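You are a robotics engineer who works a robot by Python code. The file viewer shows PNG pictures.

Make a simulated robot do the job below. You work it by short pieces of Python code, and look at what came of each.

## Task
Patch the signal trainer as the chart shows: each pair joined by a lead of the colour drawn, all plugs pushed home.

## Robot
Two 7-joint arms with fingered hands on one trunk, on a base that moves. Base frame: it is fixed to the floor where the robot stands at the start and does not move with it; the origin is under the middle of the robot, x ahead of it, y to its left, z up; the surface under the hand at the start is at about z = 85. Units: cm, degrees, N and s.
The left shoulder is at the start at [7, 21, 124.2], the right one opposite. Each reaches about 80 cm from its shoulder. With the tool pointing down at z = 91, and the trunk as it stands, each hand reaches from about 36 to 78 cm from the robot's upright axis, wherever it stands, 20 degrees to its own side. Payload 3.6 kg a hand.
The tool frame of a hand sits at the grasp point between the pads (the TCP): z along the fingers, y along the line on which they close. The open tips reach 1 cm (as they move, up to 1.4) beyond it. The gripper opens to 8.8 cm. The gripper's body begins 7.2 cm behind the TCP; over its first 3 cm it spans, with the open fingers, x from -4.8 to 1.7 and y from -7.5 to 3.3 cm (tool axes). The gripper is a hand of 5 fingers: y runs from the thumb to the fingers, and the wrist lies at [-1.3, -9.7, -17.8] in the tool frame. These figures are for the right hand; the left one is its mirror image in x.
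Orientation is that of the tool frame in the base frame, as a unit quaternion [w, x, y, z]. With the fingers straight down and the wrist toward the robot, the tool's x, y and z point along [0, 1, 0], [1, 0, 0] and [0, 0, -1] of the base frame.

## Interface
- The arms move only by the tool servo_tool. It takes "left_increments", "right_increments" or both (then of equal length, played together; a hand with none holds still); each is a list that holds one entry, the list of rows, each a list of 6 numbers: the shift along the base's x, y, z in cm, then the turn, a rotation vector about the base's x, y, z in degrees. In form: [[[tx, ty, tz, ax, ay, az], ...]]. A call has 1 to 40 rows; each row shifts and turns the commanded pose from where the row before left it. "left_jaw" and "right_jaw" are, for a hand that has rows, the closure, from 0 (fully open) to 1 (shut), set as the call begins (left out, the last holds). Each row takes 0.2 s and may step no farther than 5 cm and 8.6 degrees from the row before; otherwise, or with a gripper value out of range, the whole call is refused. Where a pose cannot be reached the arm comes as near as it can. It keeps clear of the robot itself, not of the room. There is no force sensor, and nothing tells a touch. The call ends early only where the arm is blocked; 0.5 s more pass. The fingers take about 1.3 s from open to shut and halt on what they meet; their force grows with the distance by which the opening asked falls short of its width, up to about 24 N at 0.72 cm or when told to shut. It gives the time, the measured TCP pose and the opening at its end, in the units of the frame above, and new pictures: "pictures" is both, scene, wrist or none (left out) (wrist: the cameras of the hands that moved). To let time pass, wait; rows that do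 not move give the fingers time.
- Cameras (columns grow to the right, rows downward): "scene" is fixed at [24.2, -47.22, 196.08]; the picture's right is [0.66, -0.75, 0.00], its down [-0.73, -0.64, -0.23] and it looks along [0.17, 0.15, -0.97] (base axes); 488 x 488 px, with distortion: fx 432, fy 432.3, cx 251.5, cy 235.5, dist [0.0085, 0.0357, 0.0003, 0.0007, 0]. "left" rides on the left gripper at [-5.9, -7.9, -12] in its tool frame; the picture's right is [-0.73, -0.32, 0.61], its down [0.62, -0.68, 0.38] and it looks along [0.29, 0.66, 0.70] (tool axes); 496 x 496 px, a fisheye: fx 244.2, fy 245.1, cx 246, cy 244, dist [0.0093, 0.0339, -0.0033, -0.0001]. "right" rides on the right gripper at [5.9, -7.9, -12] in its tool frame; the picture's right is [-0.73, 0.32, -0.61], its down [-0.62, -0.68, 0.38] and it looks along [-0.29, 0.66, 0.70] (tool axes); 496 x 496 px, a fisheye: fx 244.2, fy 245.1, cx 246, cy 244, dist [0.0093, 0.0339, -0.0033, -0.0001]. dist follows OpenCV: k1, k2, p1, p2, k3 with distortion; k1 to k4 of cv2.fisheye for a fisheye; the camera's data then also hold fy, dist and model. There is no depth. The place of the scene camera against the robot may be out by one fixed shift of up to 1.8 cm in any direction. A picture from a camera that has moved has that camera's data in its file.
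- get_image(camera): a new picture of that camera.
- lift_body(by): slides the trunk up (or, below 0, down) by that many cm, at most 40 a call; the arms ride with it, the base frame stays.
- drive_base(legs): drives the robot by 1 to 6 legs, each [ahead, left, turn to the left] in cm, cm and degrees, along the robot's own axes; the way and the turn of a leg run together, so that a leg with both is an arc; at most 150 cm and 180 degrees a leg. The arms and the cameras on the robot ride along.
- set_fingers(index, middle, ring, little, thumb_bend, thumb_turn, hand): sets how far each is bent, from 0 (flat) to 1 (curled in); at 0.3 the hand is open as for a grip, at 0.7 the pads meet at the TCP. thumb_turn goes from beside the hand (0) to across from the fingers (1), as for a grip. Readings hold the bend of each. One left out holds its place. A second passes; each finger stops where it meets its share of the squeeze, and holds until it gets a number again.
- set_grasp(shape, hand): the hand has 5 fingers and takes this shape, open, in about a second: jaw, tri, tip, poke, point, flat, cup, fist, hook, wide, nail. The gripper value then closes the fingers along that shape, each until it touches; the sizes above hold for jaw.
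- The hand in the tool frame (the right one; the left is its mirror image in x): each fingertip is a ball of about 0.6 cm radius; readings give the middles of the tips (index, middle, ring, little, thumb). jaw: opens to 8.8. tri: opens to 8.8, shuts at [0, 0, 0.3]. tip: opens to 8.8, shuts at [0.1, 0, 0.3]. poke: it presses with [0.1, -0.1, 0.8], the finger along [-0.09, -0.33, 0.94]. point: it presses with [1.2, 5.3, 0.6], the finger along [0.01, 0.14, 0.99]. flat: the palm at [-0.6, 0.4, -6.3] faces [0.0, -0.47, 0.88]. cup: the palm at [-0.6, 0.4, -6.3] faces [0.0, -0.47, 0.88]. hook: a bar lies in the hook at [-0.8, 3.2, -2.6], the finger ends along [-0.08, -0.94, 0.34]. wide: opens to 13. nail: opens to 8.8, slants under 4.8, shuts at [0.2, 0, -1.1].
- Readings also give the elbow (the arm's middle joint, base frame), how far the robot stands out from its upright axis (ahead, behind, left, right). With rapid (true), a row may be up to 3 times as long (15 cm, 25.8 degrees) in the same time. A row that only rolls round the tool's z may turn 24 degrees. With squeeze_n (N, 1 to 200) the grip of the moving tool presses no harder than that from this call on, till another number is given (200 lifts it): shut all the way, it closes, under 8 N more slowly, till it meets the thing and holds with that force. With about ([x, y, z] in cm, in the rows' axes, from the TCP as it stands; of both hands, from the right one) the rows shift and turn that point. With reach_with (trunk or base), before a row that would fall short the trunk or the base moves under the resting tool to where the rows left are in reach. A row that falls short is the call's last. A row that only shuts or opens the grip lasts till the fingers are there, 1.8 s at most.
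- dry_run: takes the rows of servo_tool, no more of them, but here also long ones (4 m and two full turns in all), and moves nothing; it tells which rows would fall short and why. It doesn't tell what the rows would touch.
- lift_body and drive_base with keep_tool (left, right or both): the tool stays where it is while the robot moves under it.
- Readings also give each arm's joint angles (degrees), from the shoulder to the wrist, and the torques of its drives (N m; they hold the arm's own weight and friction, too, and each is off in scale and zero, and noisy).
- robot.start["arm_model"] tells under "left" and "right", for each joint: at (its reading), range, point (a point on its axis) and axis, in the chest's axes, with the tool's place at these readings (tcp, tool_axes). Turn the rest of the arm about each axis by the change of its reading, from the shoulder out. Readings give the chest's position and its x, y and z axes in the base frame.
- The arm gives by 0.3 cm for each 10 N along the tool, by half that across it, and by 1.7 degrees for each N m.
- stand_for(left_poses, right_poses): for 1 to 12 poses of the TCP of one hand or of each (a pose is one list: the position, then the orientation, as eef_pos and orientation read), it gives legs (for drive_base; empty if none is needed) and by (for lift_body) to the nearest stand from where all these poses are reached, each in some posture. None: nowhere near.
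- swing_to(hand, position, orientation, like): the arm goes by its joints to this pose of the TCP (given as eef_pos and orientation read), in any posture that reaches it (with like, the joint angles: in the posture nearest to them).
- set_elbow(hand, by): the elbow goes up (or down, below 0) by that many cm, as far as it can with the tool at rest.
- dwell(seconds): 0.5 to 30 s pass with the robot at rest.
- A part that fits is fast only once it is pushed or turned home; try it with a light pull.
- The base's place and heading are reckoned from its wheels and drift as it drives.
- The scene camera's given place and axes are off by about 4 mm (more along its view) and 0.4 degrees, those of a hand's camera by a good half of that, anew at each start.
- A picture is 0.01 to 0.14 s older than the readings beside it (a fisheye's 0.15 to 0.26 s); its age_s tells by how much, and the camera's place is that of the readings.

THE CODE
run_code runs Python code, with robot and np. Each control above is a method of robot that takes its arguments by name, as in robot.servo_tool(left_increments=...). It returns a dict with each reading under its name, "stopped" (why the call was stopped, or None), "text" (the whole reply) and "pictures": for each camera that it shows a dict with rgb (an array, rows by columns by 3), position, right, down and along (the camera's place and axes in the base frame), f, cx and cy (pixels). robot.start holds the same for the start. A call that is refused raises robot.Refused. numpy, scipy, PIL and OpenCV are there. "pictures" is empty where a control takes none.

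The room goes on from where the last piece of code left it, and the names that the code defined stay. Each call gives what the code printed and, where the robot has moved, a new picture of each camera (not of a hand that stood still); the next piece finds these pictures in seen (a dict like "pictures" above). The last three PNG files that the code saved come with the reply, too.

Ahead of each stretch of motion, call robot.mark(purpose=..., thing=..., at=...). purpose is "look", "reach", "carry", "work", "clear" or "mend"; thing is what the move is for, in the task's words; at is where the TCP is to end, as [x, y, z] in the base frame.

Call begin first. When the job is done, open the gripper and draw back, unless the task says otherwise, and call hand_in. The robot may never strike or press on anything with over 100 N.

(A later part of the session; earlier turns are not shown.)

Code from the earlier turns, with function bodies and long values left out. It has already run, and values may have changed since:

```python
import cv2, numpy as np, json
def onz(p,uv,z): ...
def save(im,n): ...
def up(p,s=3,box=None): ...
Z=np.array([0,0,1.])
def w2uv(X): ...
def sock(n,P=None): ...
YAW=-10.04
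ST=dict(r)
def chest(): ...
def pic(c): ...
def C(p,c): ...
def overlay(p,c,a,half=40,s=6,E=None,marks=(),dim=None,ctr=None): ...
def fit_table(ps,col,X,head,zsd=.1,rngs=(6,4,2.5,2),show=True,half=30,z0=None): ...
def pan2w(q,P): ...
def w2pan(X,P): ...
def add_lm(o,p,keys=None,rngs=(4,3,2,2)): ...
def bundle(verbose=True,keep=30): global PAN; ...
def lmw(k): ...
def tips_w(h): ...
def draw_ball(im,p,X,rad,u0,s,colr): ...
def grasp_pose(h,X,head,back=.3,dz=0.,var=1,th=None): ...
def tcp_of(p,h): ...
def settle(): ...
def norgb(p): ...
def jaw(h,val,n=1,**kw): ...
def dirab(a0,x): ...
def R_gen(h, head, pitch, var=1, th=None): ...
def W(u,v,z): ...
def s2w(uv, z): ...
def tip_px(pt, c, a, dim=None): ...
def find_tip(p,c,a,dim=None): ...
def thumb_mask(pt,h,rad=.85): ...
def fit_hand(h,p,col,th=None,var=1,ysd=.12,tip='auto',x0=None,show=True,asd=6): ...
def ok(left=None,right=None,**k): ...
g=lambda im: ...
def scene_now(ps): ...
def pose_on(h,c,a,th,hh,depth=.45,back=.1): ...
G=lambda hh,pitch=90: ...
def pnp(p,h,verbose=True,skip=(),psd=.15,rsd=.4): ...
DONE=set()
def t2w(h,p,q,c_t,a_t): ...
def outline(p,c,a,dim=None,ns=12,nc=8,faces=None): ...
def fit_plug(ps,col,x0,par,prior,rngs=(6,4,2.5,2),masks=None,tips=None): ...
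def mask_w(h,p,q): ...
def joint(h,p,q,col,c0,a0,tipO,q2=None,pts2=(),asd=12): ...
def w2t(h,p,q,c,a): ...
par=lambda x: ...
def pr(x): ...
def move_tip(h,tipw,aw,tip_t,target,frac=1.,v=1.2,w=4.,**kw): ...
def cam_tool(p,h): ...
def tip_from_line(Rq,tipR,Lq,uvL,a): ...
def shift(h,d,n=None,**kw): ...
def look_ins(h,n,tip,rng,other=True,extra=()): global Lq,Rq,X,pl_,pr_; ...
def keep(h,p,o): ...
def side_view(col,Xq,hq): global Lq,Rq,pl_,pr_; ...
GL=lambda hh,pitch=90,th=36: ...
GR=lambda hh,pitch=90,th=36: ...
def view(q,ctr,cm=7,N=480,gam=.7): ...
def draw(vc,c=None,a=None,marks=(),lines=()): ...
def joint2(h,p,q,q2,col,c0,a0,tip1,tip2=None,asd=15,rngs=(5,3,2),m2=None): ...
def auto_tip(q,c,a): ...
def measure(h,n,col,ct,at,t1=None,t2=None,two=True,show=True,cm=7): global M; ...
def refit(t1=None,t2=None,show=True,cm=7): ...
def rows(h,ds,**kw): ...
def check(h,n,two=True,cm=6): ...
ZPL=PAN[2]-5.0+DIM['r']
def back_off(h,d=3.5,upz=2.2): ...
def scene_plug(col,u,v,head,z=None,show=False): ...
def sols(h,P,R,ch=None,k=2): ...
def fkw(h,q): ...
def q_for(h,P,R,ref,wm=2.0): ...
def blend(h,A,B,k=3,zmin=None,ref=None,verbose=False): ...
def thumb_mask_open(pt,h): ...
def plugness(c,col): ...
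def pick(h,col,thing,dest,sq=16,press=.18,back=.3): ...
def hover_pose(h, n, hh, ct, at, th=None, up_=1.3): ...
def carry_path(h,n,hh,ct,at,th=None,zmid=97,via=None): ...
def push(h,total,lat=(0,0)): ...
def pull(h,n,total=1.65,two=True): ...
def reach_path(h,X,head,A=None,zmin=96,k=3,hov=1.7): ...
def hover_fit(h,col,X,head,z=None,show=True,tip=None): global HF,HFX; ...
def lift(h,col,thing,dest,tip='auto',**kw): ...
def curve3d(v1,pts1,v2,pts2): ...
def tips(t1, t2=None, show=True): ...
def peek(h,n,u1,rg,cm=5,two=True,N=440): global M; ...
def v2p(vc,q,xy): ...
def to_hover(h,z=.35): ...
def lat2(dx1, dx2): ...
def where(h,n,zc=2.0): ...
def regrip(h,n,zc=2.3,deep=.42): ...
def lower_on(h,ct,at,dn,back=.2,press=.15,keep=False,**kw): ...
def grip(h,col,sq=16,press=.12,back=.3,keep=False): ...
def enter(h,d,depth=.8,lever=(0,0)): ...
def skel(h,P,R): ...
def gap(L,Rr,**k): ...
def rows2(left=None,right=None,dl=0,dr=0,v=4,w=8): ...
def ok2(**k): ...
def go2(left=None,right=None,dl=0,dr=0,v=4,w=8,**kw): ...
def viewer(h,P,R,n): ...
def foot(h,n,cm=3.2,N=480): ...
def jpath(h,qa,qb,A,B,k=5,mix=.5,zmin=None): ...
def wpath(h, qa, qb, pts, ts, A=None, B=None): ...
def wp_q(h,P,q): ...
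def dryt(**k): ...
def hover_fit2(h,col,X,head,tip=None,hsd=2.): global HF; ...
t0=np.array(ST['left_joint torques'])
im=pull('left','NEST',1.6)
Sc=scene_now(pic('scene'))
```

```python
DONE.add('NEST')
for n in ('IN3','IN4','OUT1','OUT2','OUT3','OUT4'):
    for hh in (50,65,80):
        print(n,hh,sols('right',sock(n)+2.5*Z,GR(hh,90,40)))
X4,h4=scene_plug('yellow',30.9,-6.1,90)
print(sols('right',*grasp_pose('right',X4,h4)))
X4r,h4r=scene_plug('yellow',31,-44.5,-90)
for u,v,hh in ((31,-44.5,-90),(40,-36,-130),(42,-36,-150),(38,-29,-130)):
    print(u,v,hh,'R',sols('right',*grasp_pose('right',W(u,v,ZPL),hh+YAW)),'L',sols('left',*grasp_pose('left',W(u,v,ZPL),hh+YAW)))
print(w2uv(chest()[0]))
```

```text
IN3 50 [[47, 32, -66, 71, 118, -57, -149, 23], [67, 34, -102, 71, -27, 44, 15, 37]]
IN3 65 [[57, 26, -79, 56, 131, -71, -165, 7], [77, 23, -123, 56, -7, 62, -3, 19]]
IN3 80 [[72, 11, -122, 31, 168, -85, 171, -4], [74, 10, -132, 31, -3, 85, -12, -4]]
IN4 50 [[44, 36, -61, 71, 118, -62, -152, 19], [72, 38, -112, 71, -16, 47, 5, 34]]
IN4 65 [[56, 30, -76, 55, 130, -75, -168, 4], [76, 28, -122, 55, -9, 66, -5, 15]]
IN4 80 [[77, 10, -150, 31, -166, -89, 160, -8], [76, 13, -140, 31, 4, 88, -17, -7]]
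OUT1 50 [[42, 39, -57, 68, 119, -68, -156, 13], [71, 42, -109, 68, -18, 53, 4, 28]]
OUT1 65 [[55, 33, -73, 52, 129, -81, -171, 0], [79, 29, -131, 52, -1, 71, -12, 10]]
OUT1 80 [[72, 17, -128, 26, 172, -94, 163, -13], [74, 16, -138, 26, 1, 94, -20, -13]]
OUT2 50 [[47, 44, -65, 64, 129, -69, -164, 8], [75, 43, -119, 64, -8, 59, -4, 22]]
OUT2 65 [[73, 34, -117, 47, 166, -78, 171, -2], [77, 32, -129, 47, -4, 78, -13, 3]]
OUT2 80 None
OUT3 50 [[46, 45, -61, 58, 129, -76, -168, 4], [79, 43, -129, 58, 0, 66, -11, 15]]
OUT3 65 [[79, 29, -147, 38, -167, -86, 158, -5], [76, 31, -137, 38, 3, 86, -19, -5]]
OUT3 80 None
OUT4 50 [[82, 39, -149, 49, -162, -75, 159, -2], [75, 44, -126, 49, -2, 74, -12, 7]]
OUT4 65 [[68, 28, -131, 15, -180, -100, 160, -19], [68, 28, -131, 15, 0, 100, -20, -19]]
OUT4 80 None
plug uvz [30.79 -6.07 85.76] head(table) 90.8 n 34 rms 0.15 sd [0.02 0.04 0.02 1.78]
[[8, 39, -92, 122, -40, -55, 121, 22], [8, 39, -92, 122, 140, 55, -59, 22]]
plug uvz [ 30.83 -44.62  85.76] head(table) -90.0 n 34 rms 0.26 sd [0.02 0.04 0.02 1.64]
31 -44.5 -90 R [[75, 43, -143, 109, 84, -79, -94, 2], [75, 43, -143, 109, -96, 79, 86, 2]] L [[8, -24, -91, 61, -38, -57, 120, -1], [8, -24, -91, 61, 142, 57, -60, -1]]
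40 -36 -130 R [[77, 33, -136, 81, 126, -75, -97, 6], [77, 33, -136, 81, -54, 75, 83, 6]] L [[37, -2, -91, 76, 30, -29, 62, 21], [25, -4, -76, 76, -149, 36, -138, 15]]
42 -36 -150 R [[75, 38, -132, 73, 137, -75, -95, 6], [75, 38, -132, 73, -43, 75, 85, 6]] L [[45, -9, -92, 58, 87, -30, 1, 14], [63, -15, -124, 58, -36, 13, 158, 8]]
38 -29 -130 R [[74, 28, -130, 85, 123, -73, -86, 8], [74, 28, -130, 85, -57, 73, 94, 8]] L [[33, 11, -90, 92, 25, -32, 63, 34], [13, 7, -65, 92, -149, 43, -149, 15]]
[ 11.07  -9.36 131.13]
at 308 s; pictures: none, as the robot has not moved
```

```python
X,head=X4,h4
Lv=(W(51,10,101),GL(-10,78,38)); viewer('left',*Lv,'EYE')
Lp=[back_off('left',4,2.0),(W(48,-5,99),GL(10,86,39)),Lv]
pth,Pg=reach_path('right',X,head,zmin=98,hov=1.9)
for P,R in pth: print(w2uv(P),w2uv(R[:,2]))
pth[0]=(W(51,-28,99),pth[0][1]); pth[1]=(W(42,-23,99),pth[1][1]); pth[2]=(W(35.5,-15,97),pth[2][1])
ok2(left=Lp,right=pth,dr=3)
```

```text
left px [276. 228.] dist 33 az -57 el 29 cam [ 40.13  19.88 106.47] [[-11, 42, 0, 130, 72, -64, -89, 14], [-11, 42, 0, 130, -108, 64, 91, 14]]
right [  67.   64. -104.  106.  -27.    5.   28.] [  27.   41. -107.  135.  -33.  -69.  125.]
[ 54.76 -22.16  98.  ] [ 0.56  0.11 -0.82]
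[ 46.94 -16.57  98.  ] [ 0.31  0.21 -0.93]
[ 39.17 -11.53  98.  ] [ 0.09  0.4  -0.91]
[31.98 -7.35 91.97] [-0.01  0.62 -0.79]
[30.8  -6.54 87.87] [-0.01  0.62 -0.79]
rows 22 gap [16, 15, 16, 19, 22, 25, 28, 31, 34, 35, 34, 33, 32, 31, 30, 29, 28, 27, 27, 27, 27, 28, 29]
right hand would fall short: row 12, 13, 14, 15 (row 12: joint 4 at its end (1 is at the shoulder); short by 0.9 cm and 3.0 degrees; another posture of the arm reaches the last pose; with reach_with the robot looks for a place from which the rows are in reach)
at 308 s; pictures: scene
```

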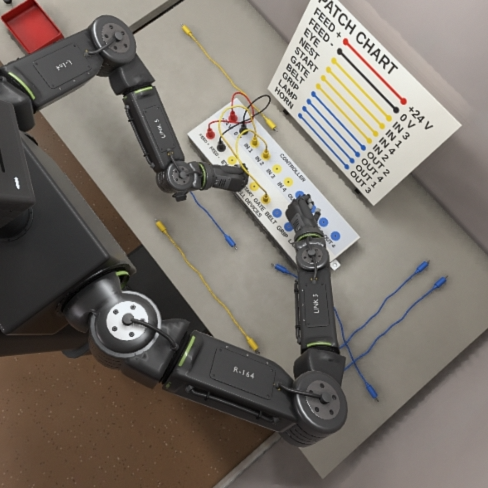

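```python
pth[0]=(W(52,-26,98),pth[0][1]); pth[1]=(W(45,-19,96),pth[1][1]); pth[2]=(W(38.5,-12,94),pth[2][1]); pth[3]=(W(32.3,-7.3,90.5),pth[3][1])
ok2(left=Lp,right=pth,dr=4)
```

```text
rows 23 gap [16, 15, 16, 19, 22, 25, 28, 31, 33, 33, 32, 31, 29, 28, 27, 26, 26, 26, 26, 26, 26, 27, 28, 29]
every row is in reach
at 308 s; pictures: scene
```

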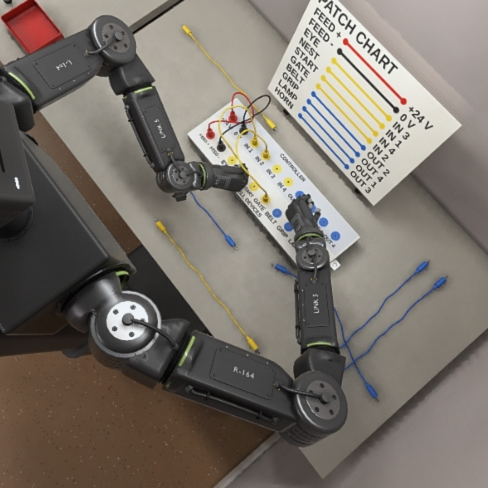

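```python
robot.mark(purpose='clear',thing='yellow plug in NEST',at=[float(x) for x in Lv[0]])
jaw('left',.70)
robot.mark(purpose='reach',thing='yellow lead for EYE',at=[float(x) for x in Pg])
go2(left=Lp,right=pth,dr=3,right_jaw=.71)
hover_fit('right','yellow',X,head)
```

```text
left open 2.47 tips [0.03, 1.97, 0.42] [0.03, -1.92, 0.18] bend [0.56, 0.93, 0.95, 0.96, 0.58, 1.0] None
left rows 22 err [-0.08  0.   -0.16] 0.35 open 2.53 q [106.7, 73.2, -146.3, 129.1, 47.5, -4.0, -35.3]
right rows 22 err [0.1  0.13 0.2 ] 0.33 open 2.66 q [10.5, 39.3, -94.3, 125.4, -38.6, -58.8, 120.7]
plug [30.93 -6.72 85.72] head 96.0 tool [-1.69  0.07  1.82] n 16 rms 0.62 tip [202.99 294.52]
at 315 s; pictures: scene, right, left, a.png
```

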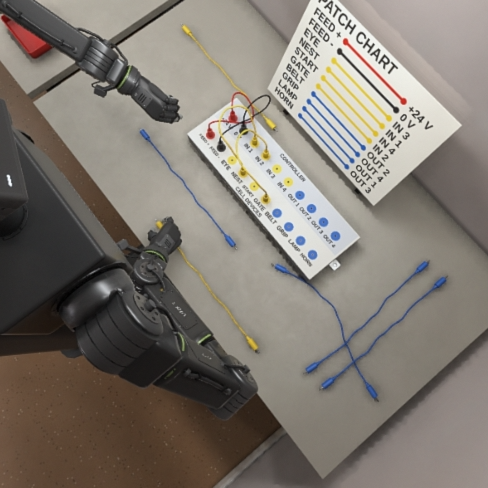

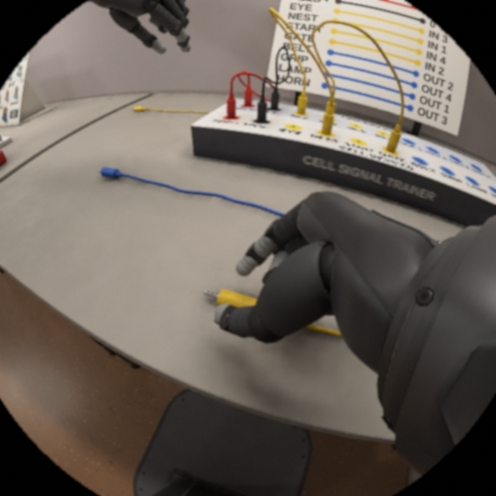

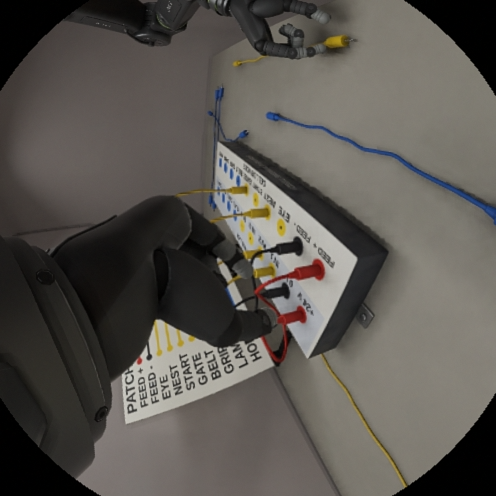

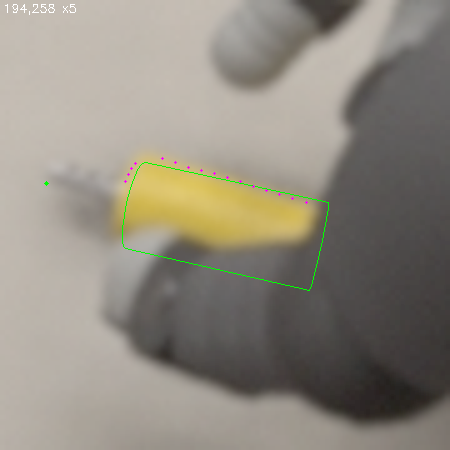

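```python
hover_fit('right','yellow',X,head,tip=(203.0,290.8),show=False); h1=HFX
im=grip('right','yellow',sq=10,press=.28,back=.3,keep=True); save(np.hstack([im,cv2.resize(h1,(360,360))]),'a.png')
```

```text
plug [30.94 -6.63 85.73] head 90.5 tool [-1.61  0.08  1.86] n 17 rms 0.24 tip [203.  290.8]
right rows 5 err [ 0.05 -0.11  0.28] 0.43 open 2.82 q [10.5, 39.6, -94.6, 120.7, -41.3, -54.8, 124.9]
dtq [-2.47  2.13 -2.26 -5.15  1.39 -0.87 -0.27] z 85.82
right open 1.74 tips [0.08, 1.0, 0.25] [0.19, -1.08, 0.11] bend [0.68, 1.0, 1.0, 1.0, 0.63, 1.0] None
open 1.74 dtq [-2.26  2.27 -1.88 -4.03  1.12 -0.66 -0.26]
at 318 s; pictures: scene, right, a.png
```

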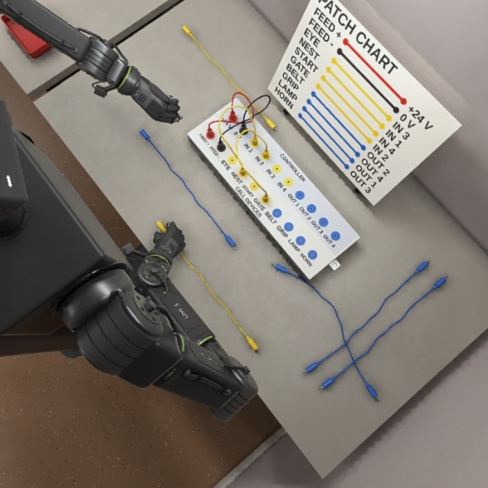

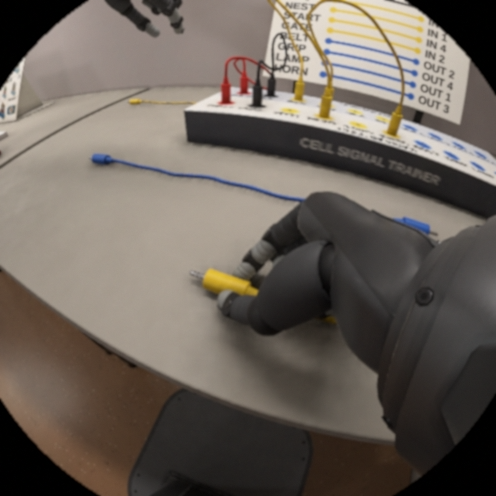

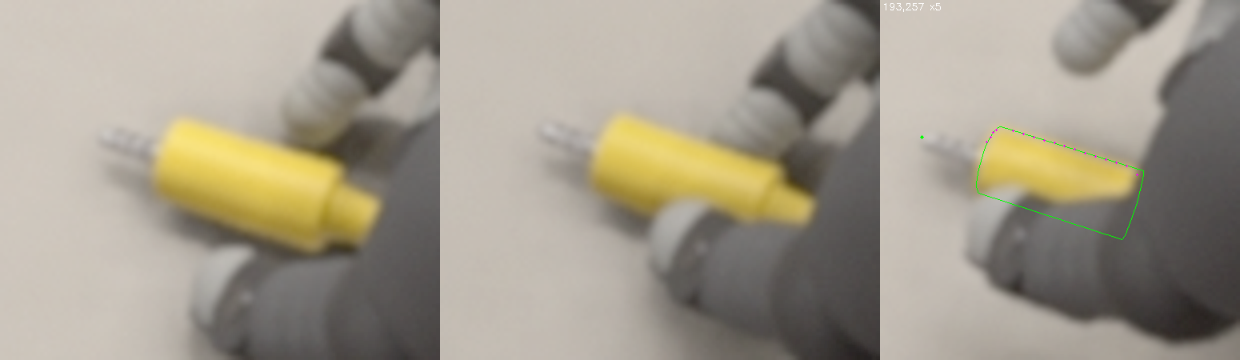

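```python
def lift2(h,col,thing,dest,sq=11,tip='auto'):
    robot.mark(purpose='carry',thing=thing,at=[float(x) for x in sock(dest)+[0,0,1.7]])
    rows(h,[[0,0,.25],[0,0,.2],[0,0,.6],[0,0,.8]],squeeze_n=sq); settle(); print('open',ST[h+'_opening'],ST[h+'_fingertips'][0],ST[h+'_fingertips'][4])
    p=pic(h); ct,at,xt,im=fit_hand(h,p,col,show=False,tip=tip); save(g(im),'a.png'); return ct,at
ct,at=lift2('right','yellow','yellow lead to EYE','EYE')
B=hover_pose('right','EYE',-3,ct,at,39,1.1)
Rp=[(W(33,-6,90),GR(-82,10,38)),(W(40,-5,93.5),GR(-50,42,38)),(W(47,-4.3,95.5),GR(-20,74,39)),(W(52,-4.2,95.3),GR(-6,88,39)),B]
for P,R in Rp: print(sols('right',P,R))
ok2(right=Rp,v=2.8,w=6.5)
```

```text
open 1.54 [0.15, 1.1, 0.32] [0.03, -1.12, 0.26]
in hand c [ 0.23 -0.11  0.69] a [ 0.77 -0.1   0.63] dang [ 1.47 -5.51] n 24 rms 0.28 | ahead 0.46, outward 0.18, y -0.07 sd [0.04 0.08 0.13 0.96 0.72] tip [187.63 277.3 ]
[[13, 37, -88, 130, -22, -65, 98, 14], [13, 37, -88, 130, 158, 65, -82, 6]]
[[86, 5, -134, 128, 17, -72, 109, 9], [97, -8, -143, 128, -162, 67, -52, 2]]
[[-17, -7, -38, 123, -14, -64, -53, 16], [-17, -7, -38, 123, 166, 64, 127, -2]]
[[22, 25, -69, 117, -8, -54, -17, 27], [59, 26, -108, 117, 169, 60, -156, -5]]
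[[39, 28, -84, 111, -7, -48, -3, 33], [80, 16, -130, 111, 167, 56, -131, -3]]
rows 22 gap [30, 29, 27, 25, 24, 22, 21, 20, 19, 18, 16, 15, 15, 14, 13, 13, 12, 12, 12, 12, 12, 12, 12]
every row is in reach
at 319 s; pictures: scene, right, a.png
```

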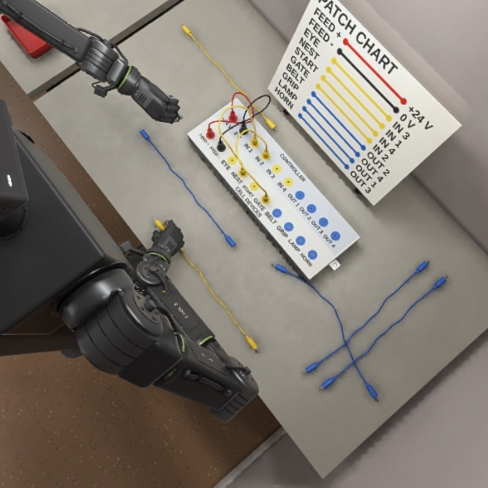

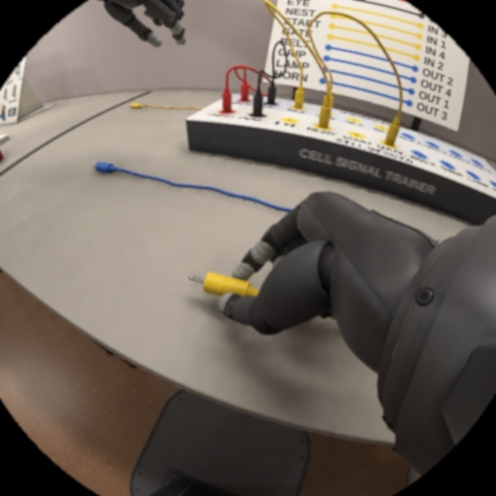

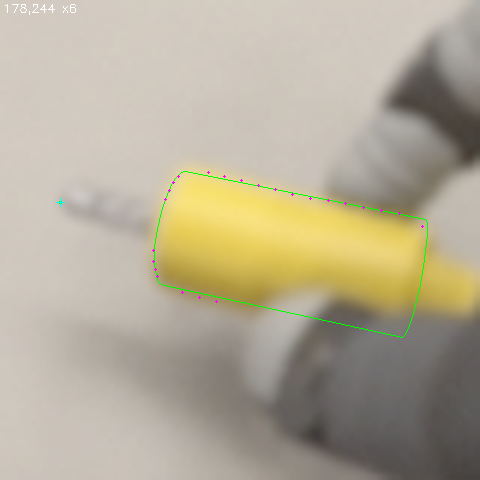

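```python
go2(right=Rp,v=2.8,w=6.5)
ct,at=measure('right','EYE','yellow',ct,at)
```

```text
right rows 22 err [ 0.11 -0.08 -0.15] 0.44 open 1.22 q [75.0, 18.5, -125.6, 111.1, -14.3, -55.6, 43.4]
EYE tip-socket [-0.6   0.29  0.76] axis [-0.09 -0.11 -0.99] tilt 8 | tool [ 0.34 -0.2   0.54] [ 0.83 -0.12  0.55] n 34 rms 0.48 socks 4 2 open 1.22 tq [11.32, -1.14, 5.08, 1.16, -0.47, -0.17, 0.02] t 324.1
at 324 s; pictures: scene, right, a.png
```

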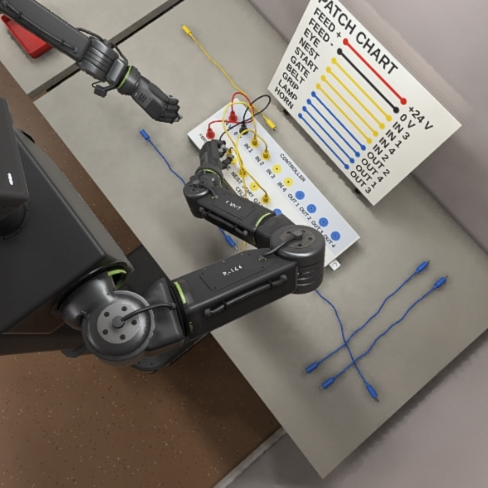

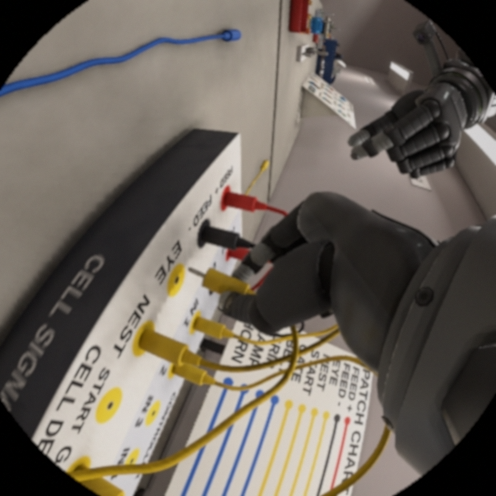

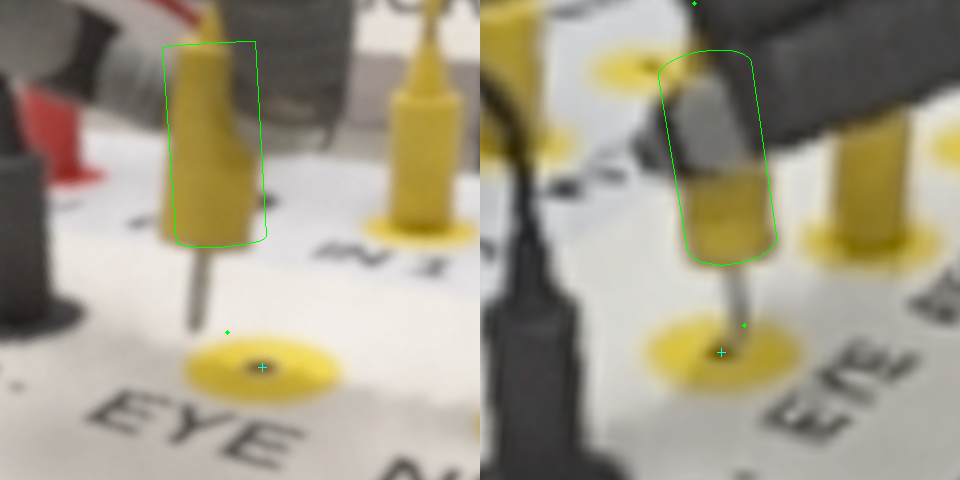

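```python
ct,at=refit((195,331),(741,343)); print(M['ns'],M['ns2'])
tips(M['t1'],None,show=False) if False else None
```

```text
EYE tip-socket [-0.81  0.7   0.77] axis [-0.17  0.03 -0.99] tilt 10 | tool [ 0.33 -0.19  0.54] [0.88 0.02 0.48] n 41 rms 0.34 socks 4 2 open 1.22 tq [11.32, -1.14, 5.08, 1.16, -0.47, -0.17, 0.02] t 324.1
['EYE', 'START', 'IN3', 'IN4'] ['EYE', 'START']
at 324 s; pictures: a.png
```

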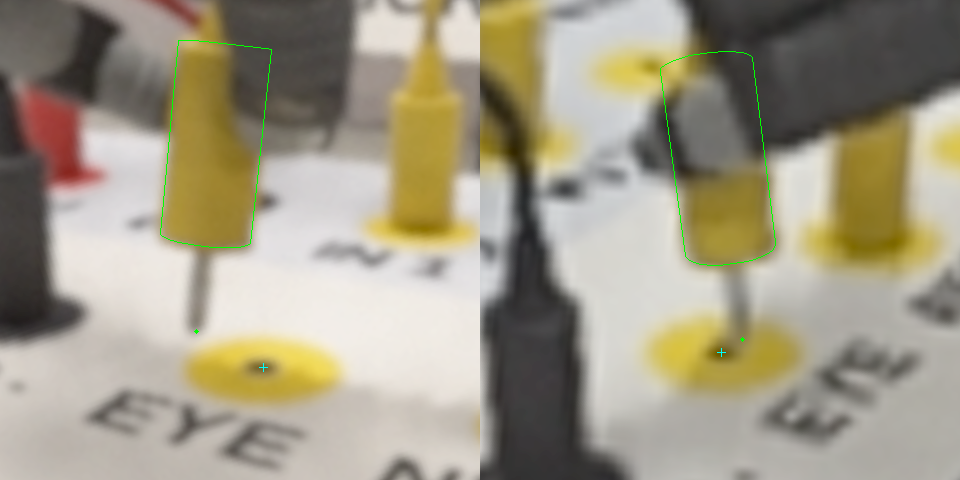

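```python
tips((195,331),(741,343))
robot.mark(purpose='work',thing='yellow plug into EYE',at=[float(x) for x in sock('EYE')+[0,0,1.5]])
to_hover('right',.35); peek('right','EYE',M['t1'],M['rg'])
```

```text
tip-socket [-0.8   0.72  0.77] range 16.55 [188.2  268.46]
EYE tip-socket [ 0.01 -0.01  0.44] socks 4 2 open 1.23 tq [11.41, -0.84, 5.18, 1.06, -0.42, -0.24, -0.02] t 325.2
at 326 s; pictures: scene, right, a.png
```

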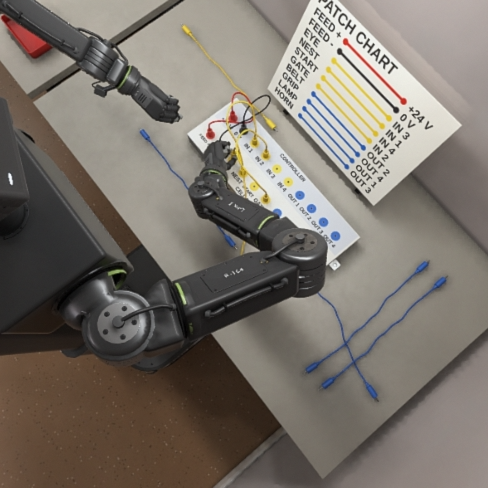

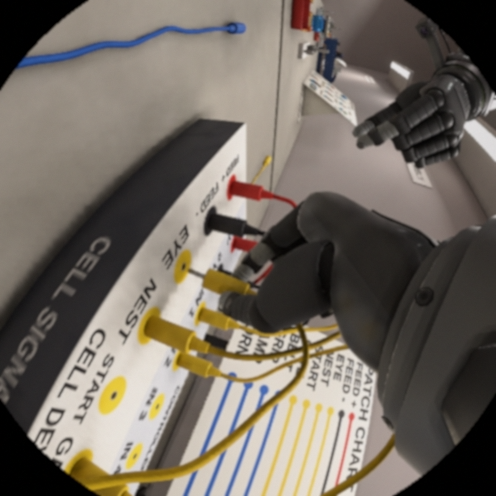

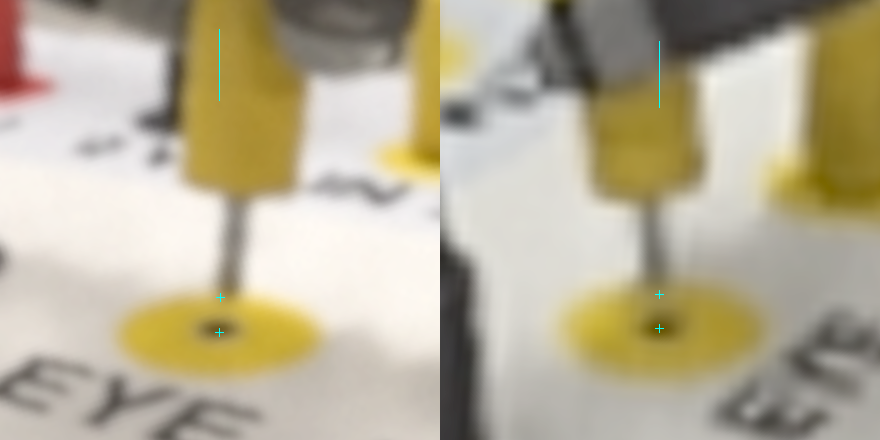

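```python
t0=np.array(ST['right_joint torques'])
enter('right',np.r_[lat2(12,-4),-.44],depth=.8,lever=(-.22,.05))
im=check('right','EYE'); print(np.array(ST['right_joint torques'])-t0); save(im,'a.png')
```

```text
corr uv [-0.12  0.1 ]
no sockets
EYE open 1.1 tq [10.0, 0.37, 3.5, 0.76, 0.08, -0.01, 0.06] z 92.89 t 327.1
[-1.41  1.21 -1.68 -0.3   0.5   0.23  0.08]
at 327 s; pictures: scene, right, a.png
```

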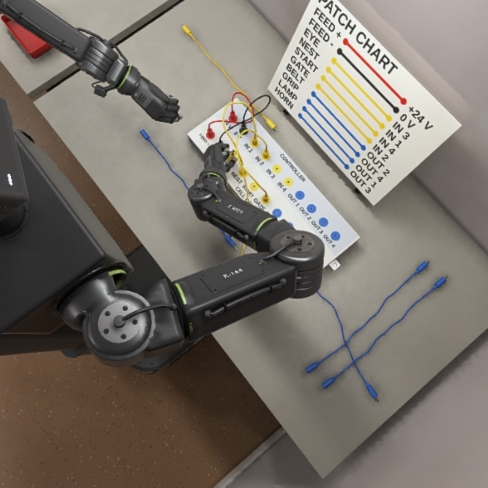

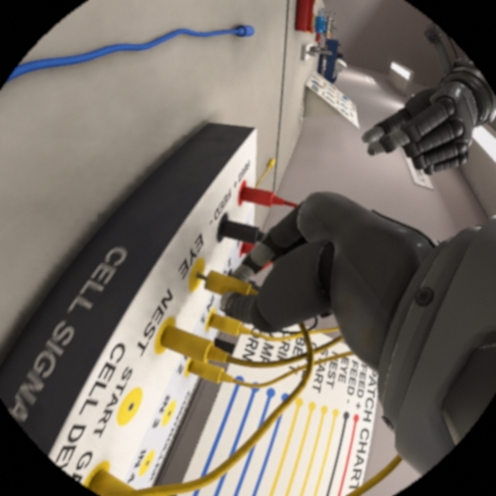

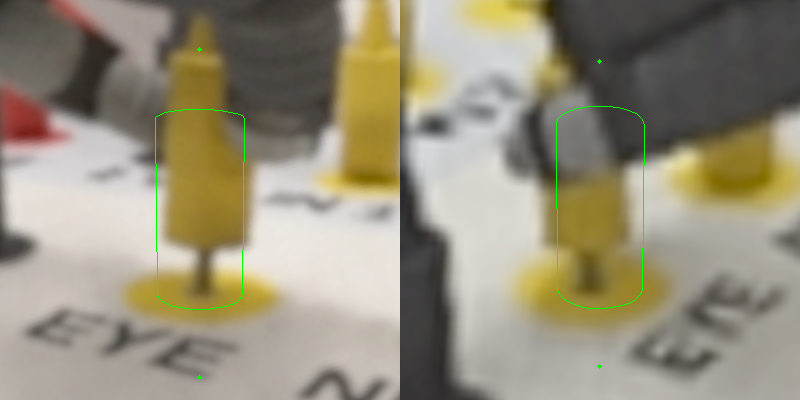

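```python
push('right',2.15,lat=(-.1,.0))
im=check('right','EYE'); print(np.array(ST['right_joint torques'])-t0); save(np.vstack([im,foot('right','EYE',N=400)]),'a.png')
```

```text
no sockets
EYE open 0.9 tq [3.41, 0.99, -2.6, -1.81, 2.26, 1.1, 0.31] z 91.62 t 328.5
[-8.    1.83 -7.78 -2.87  2.68  1.34  0.33]
at 329 s; pictures: scene, right, a.png
```

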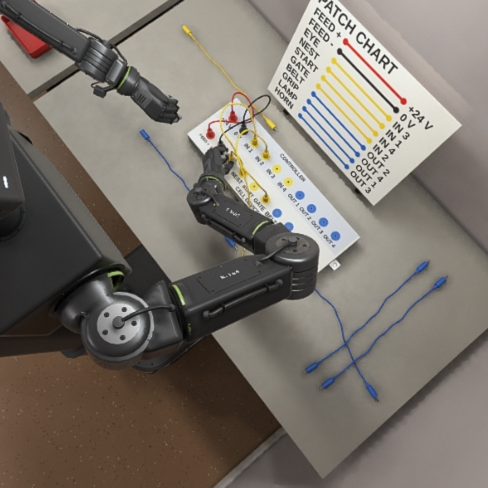

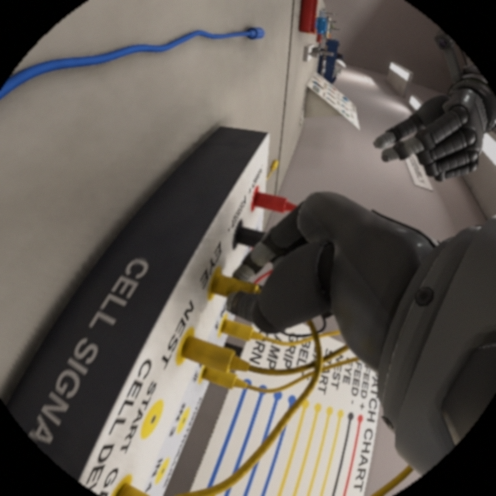

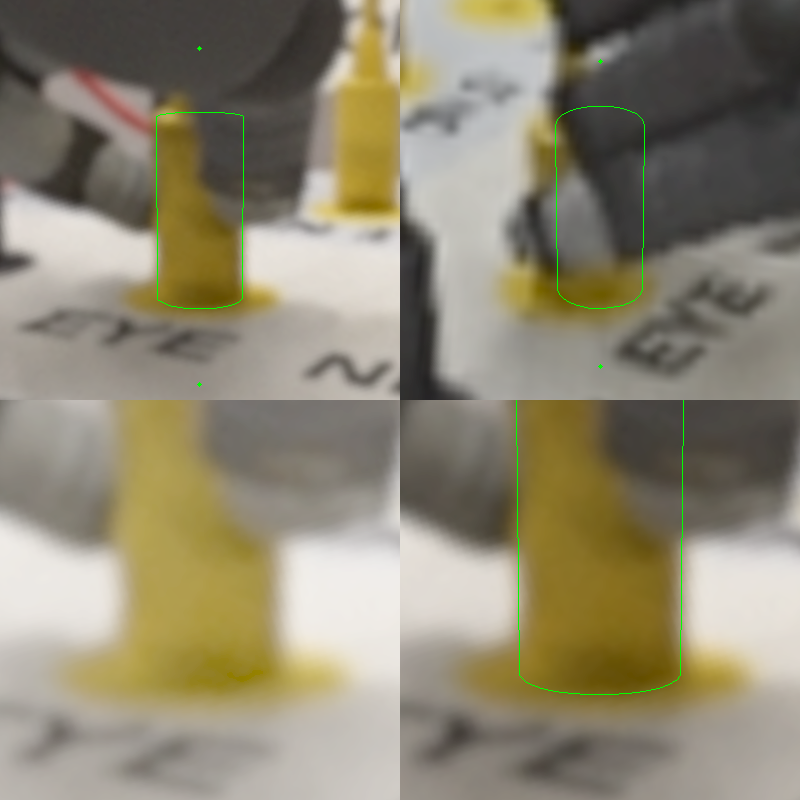

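```python
im=pull('right','EYE',1.65); print(np.array(ST['right_joint torques'])-t0); save(np.vstack([im,foot('right','EYE',N=400)]),'a.png')
```

```text
EYE open 0.89 tq [14.69, 0.08, 6.93, 1.49, -1.26, -0.97, -0.17] z 92.31 t 329.7
[ 3.28  0.92  1.75  0.43 -0.84 -0.73 -0.15]
at 330 s; pictures: scene, right, a.png
```

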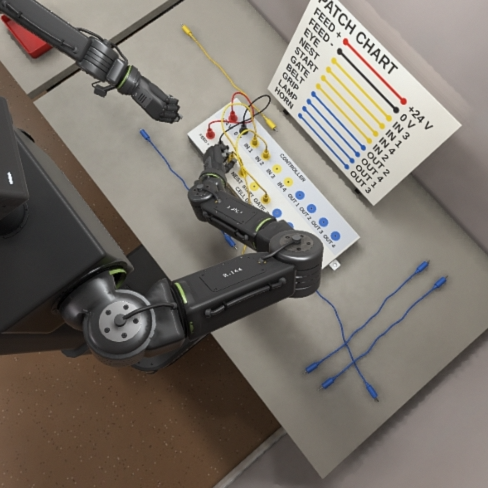

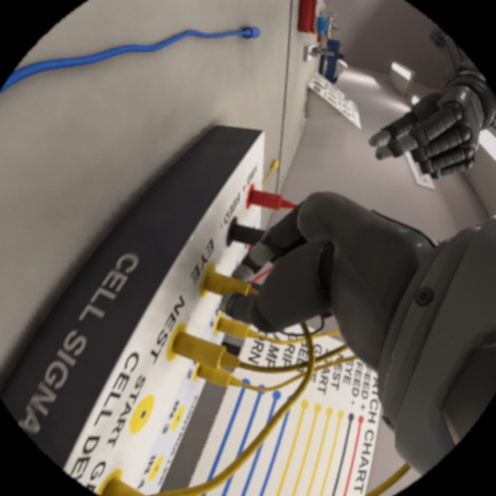

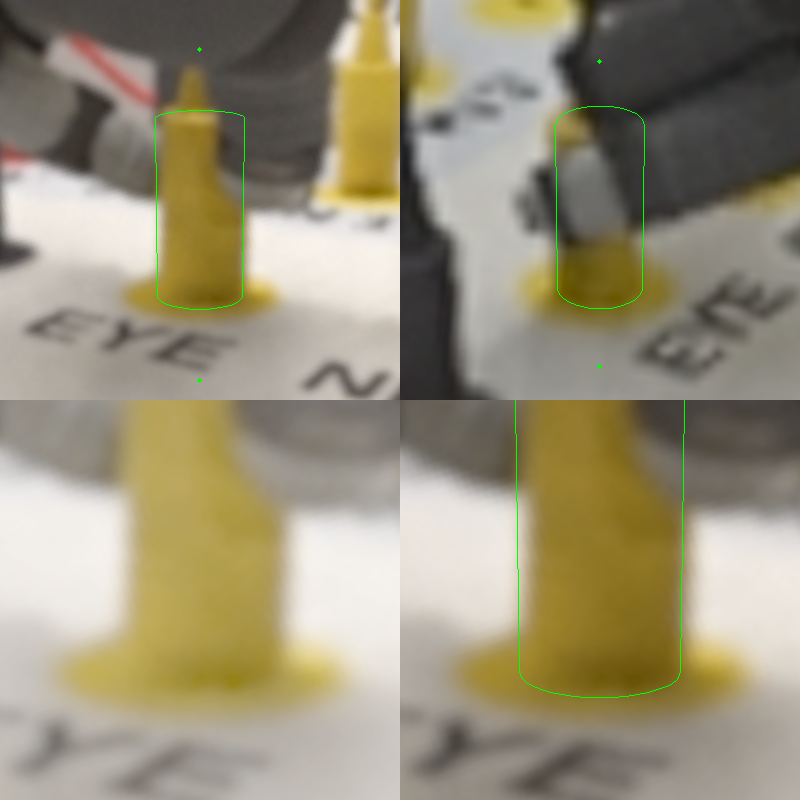

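```python
DONE.add('EYE')
pl=pic('left'); ql=C(pl,'left'); Sc=scene_now(pic('scene'))
v1=view(ql,W(42,-22,88),40,700)
save(np.hstack([g(v1['rgb']),up(Sc,5,(180,160,320,300))]),'a.png')
```

```text
at 330 s; pictures: a.png
```

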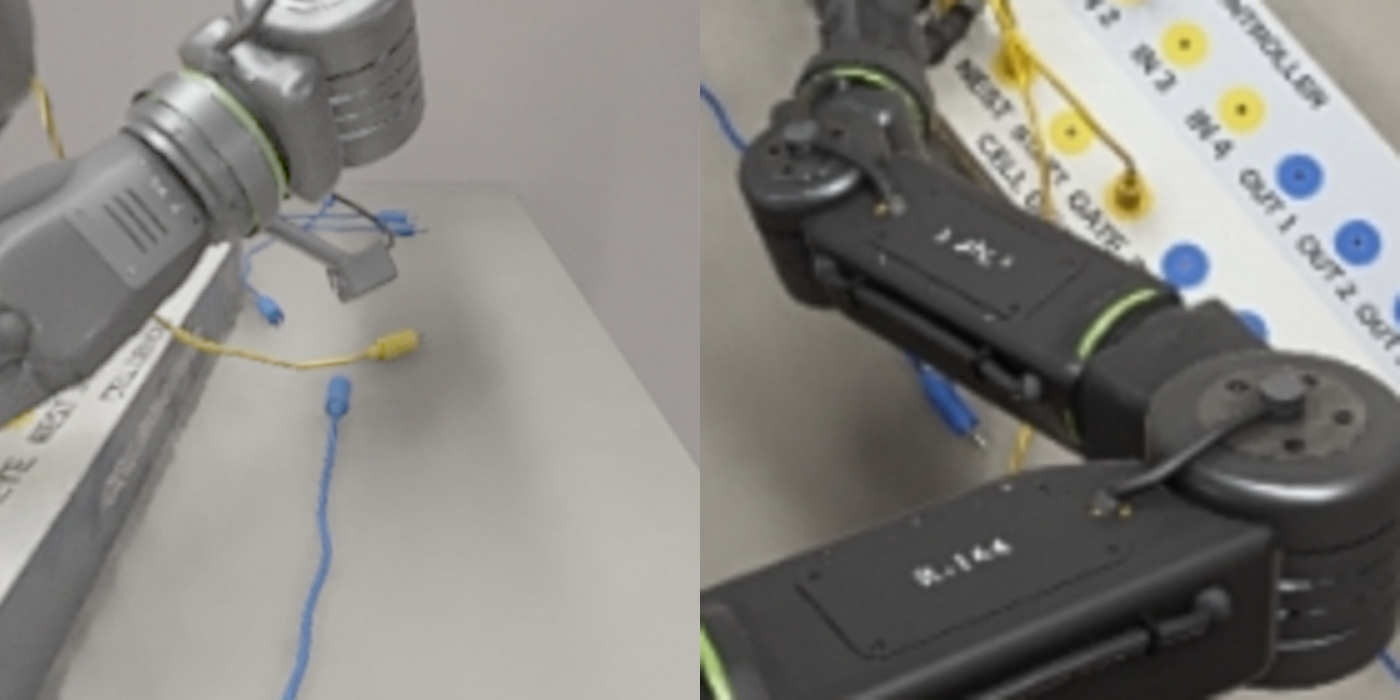

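```python
a=w2uv(onz(v1,(397,344),ZPL)); b=w2uv(onz(v1,(424,336),ZPL)); r_=w2uv(onz(v1,(372,353),ZPL)); bb=w2uv(onz(v1,(338,395),ZPL)); print(a,b,r_,'blue',bb)
hh=np.degrees(np.arctan2(b[1]-r_[1],b[0]-r_[0])); print(hh)
X,head=fit_table([ql],'yellow',W(a[0],a[1],ZPL),hh+YAW,zsd=.02,rngs=(4,3,2,2),half=15)
Xb,hb=fit_table([ql],'blue',W(bb[0],bb[1],ZPL),-90+YAW,zsd=.02,rngs=(4,3,2,2),half=15,show=False)
for th in (38,32):
    print(th,sols('right',*grasp_pose('right',X,head,th=th)),sols('left',*grasp_pose('left',X,head,th=th)))
```

```text
[ 39.18 -28.28  85.76] [ 37.36 -29.74  85.76] [ 40.78 -26.73  85.76] blue [ 42.59 -20.65  85.76]
-138.59743213713935
plug uvz [ 39.32 -28.31  85.76] head(table) -136.7 n 34 rms 0.25 sd [0.04 0.07 0.02 2.45]
plug uvz [ 42.62 -20.48  85.76] head(table) -89.8 n 34 rms 0.19 sd [0.02 0.09 0.02 1.11]
38 [[77, 25, -138, 80, 136, -68, -91, 9], [77, 25, -138, 80, -44, 68, 89, 9]] [[33, 10, -86, 87, 45, -31, 39, 33], [33, 10, -86, 87, -135, 31, -141, 29]]
32 [[74, 32, -129, 85, 125, -68, -88, 13], [74, 32, -129, 85, -55, 68, 92, 13]] [[34, 9, -88, 89, 34, -36, 47, 32], [27, 9, -79, 89, -145, 40, -143, 19]]
at 330 s; pictures: a.png
```

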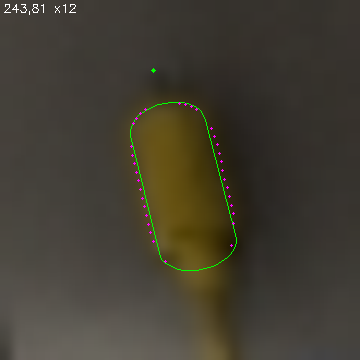

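```python
res={}
for th in (38,35,32):
    Pg,Rg=grasp_pose('right',X,head,th=th)
    A=(W(47,-5.5,96),GR(0,86,39)); Bq=(Pg+6*Z+W(1,1.5,0),Rg)
    qa=q_for('right',*A,np.array(ST['right_joint angles']),wm=.3); qb=q_for('right',*Bq,np.array([75,28,-133,85,-48,68,90]),wm=.3); print(np.round(qa),np.round(qb))
    mid=[wp_q('right',P,qa+(qb-qa)*t) for P,t in ((W(44.5,-10,99.5),.25),(W(43,-17,100),.5),(W(41.5,-23,97),.75))]
    Rp=[back_off('right',4.5,1.8),A]+mid+[Bq,(Pg+1.9*Z,Rg)]; res[th]=Rp
    print(th,dryt(right=Rp,v=3.6,w=7.5),[np.round(w2uv(skel('right',P,R)[4])).tolist() for P,R in Rp])
```

```text
[  71.   24. -125.  127.  -14.  -63.   37.] [  81.   30. -130.   89.  -49.   74.   98.]
38 OK 21 [[38.0, -14.0, 106.0], [35.0, -15.0, 109.0], [38.0, -25.0, 112.0], [41.0, -33.0, 113.0], [49.0, -35.0, 112.0], [56.0, -25.0, 105.0], [55.0, -27.0, 101.0]]
[  71.   24. -125.  127.  -14.  -63.   37.] [  82.   32. -130.   91.  -50.   72.   97.]
35 OK 21 [[38.0, -14.0, 106.0], [35.0, -15.0, 109.0], [38.0, -24.0, 112.0], [41.0, -33.0, 113.0], [48.0, -35.0, 112.0], [56.0, -26.0, 106.0], [55.0, -27.0, 102.0]]
[  71.   24. -125.  127.  -14.  -63.   37.] [  83.   33. -130.   94.  -51.   69.   96.]
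32 OK 21 [[38.0, -14.0, 106.0], [35.0, -15.0, 109.0], [38.0, -24.0, 112.0], [41.0, -33.0, 113.0], [47.0, -36.0, 112.0], [55.0, -26.0, 106.0], [54.0, -28.0, 102.0]]
at 330 s; pictures: scene
```

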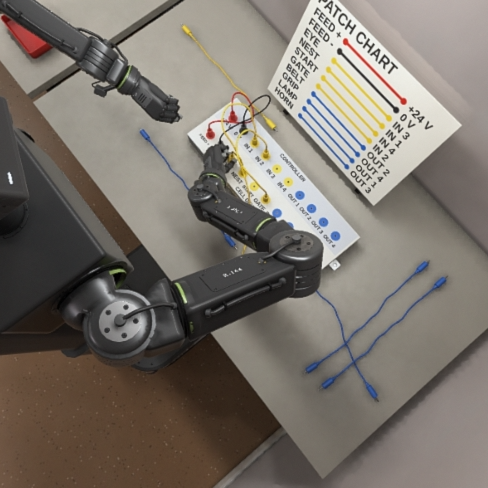

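```python
Rp=res[38]; Pg,Rg=grasp_pose('right',X,head)
robot.mark(purpose='clear',thing='yellow plug in EYE',at=[float(x) for x in Rp[1][0]])
jaw('right',.71)
robot.mark(purpose='reach',thing='free plug of the yellow lead',at=[float(x) for x in Pg])
go2(right=Rp,v=3.4,w=7.5)
hover_fit('right','yellow',X,head)
```

```text
right open 2.51 tips [-0.01, 1.87, 0.39] [-0.05, -1.91, 0.12] bend [0.57, 0.93, 0.96, 0.97, 0.58, 1.0] None
right rows 22 err [-0.1  -0.17 -0.07] 0.26 open 2.52 q [77.7, 27.4, -134.8, 84.3, -47.5, 69.5, 92.9]
plug [ 39.78 -28.61  85.61] head -132.5 tool [-1.17 -0.49  1.78] n 17 rms 0.45 tip [194.98 295.85]
at 336 s; pictures: scene, right, a.png
```

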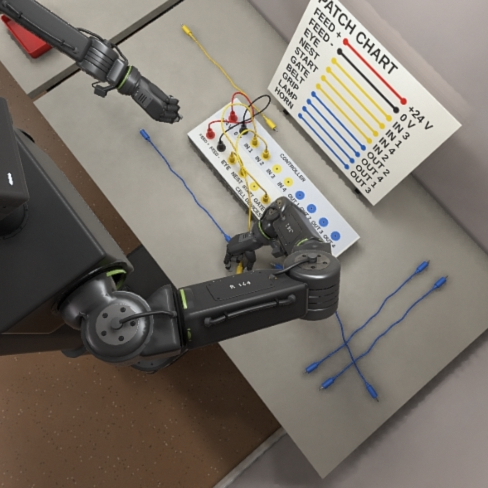

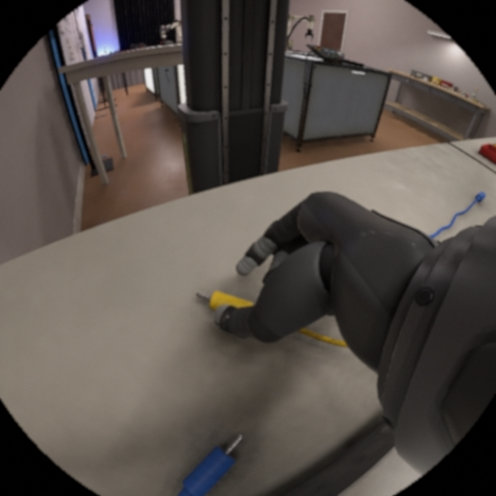

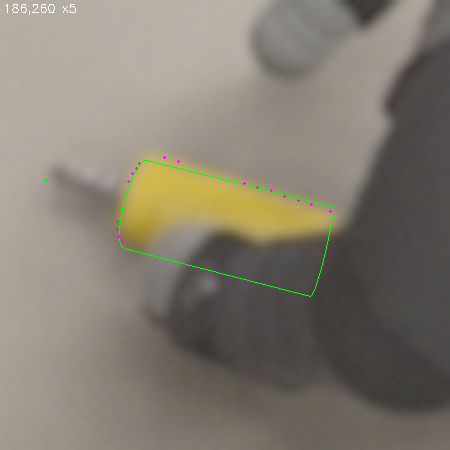

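```python
hover_fit('right','yellow',X,head,tip=(195.7,293.2),show=False); h1=HFX
im=grip('right','yellow',sq=10,press=.2,back=.3,keep=True); save(np.hstack([im,cv2.resize(h1,(360,360))]),'a.png')
```

```text
plug [ 39.79 -28.61  85.68] head -136.5 tool [-1.13 -0.5   1.73] n 19 rms 0.21 tip [195.7 293.2]
right rows 5 err [0.19 0.25 0.24] 0.16 open 2.76 q [74.7, 25.5, -134.2, 78.7, -47.1, 70.6, 90.4]
dtq [-1.83 -0.28 -1.17 -1.09 -0.62 -0.87 -0.08] z 86.0
right open 0.33 tips [0.17, 1.37, 0.55] [0.06, -1.02, 0.31] bend [0.59, 0.93, 0.95, 0.97, 0.68, 1.0] None
open 0.33 dtq [-1.68  1.57 -1.95 -2.45 -1.41 -1.06 -0.2 ]
at 339 s; pictures: scene, right, a.png
```

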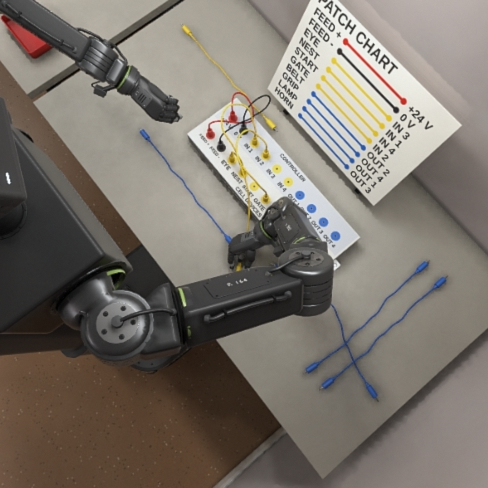

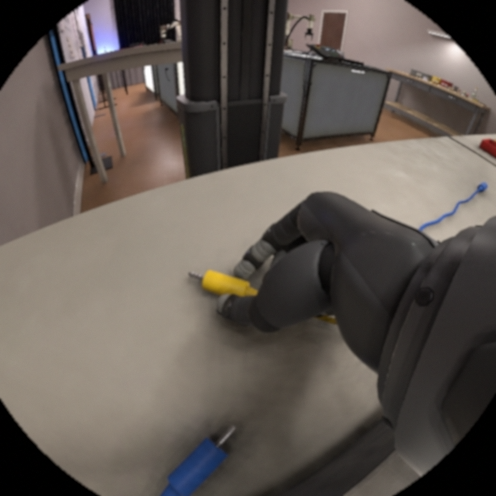

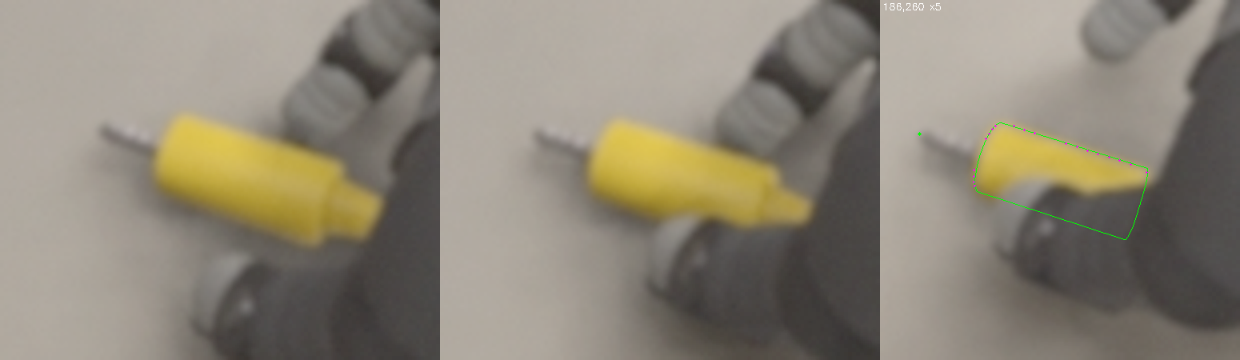

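```python
rows('right',[[0,0,.12],[0,0,.08],[0,0,0],[0,0,0]],squeeze_n=11); settle(); print(ST['right_opening'],ST['right_fingertips'],ST['right_bend'],ST['right_eef_pos'],ST['right_joint torques'])
p=pic('right'); ct,at,xt,im=fit_hand('right',p,'yellow',show=False); save(g(im),'a.png')
```

```text
0.46 [[0.34, 0.95, 0.5], [-0.7, -0.28, -4.88], [-2.09, -0.47, -5.3], [-3.02, -0.57, -5.89], [0.25, -0.92, 0.24]] [0.64, 1.0, 1.0, 1.0, 0.68, 1.0] [34.8, -34.82, 86.12] [12.85, 0.98, 3.05, -0.12, 0.22, 0.35, 0.01]
in hand c [ 0.55 -0.22  0.68] a [ 0.75 -0.03  0.66] dang [ 3.37 -1.93] n 26 rms 0.35 | ahead 0.69, outward -0.05, y -0.20 sd [0.03 0.06 0.1  0.89 0.67] tip [184.6  274.78]
at 341 s; pictures: scene, right, a.png
```

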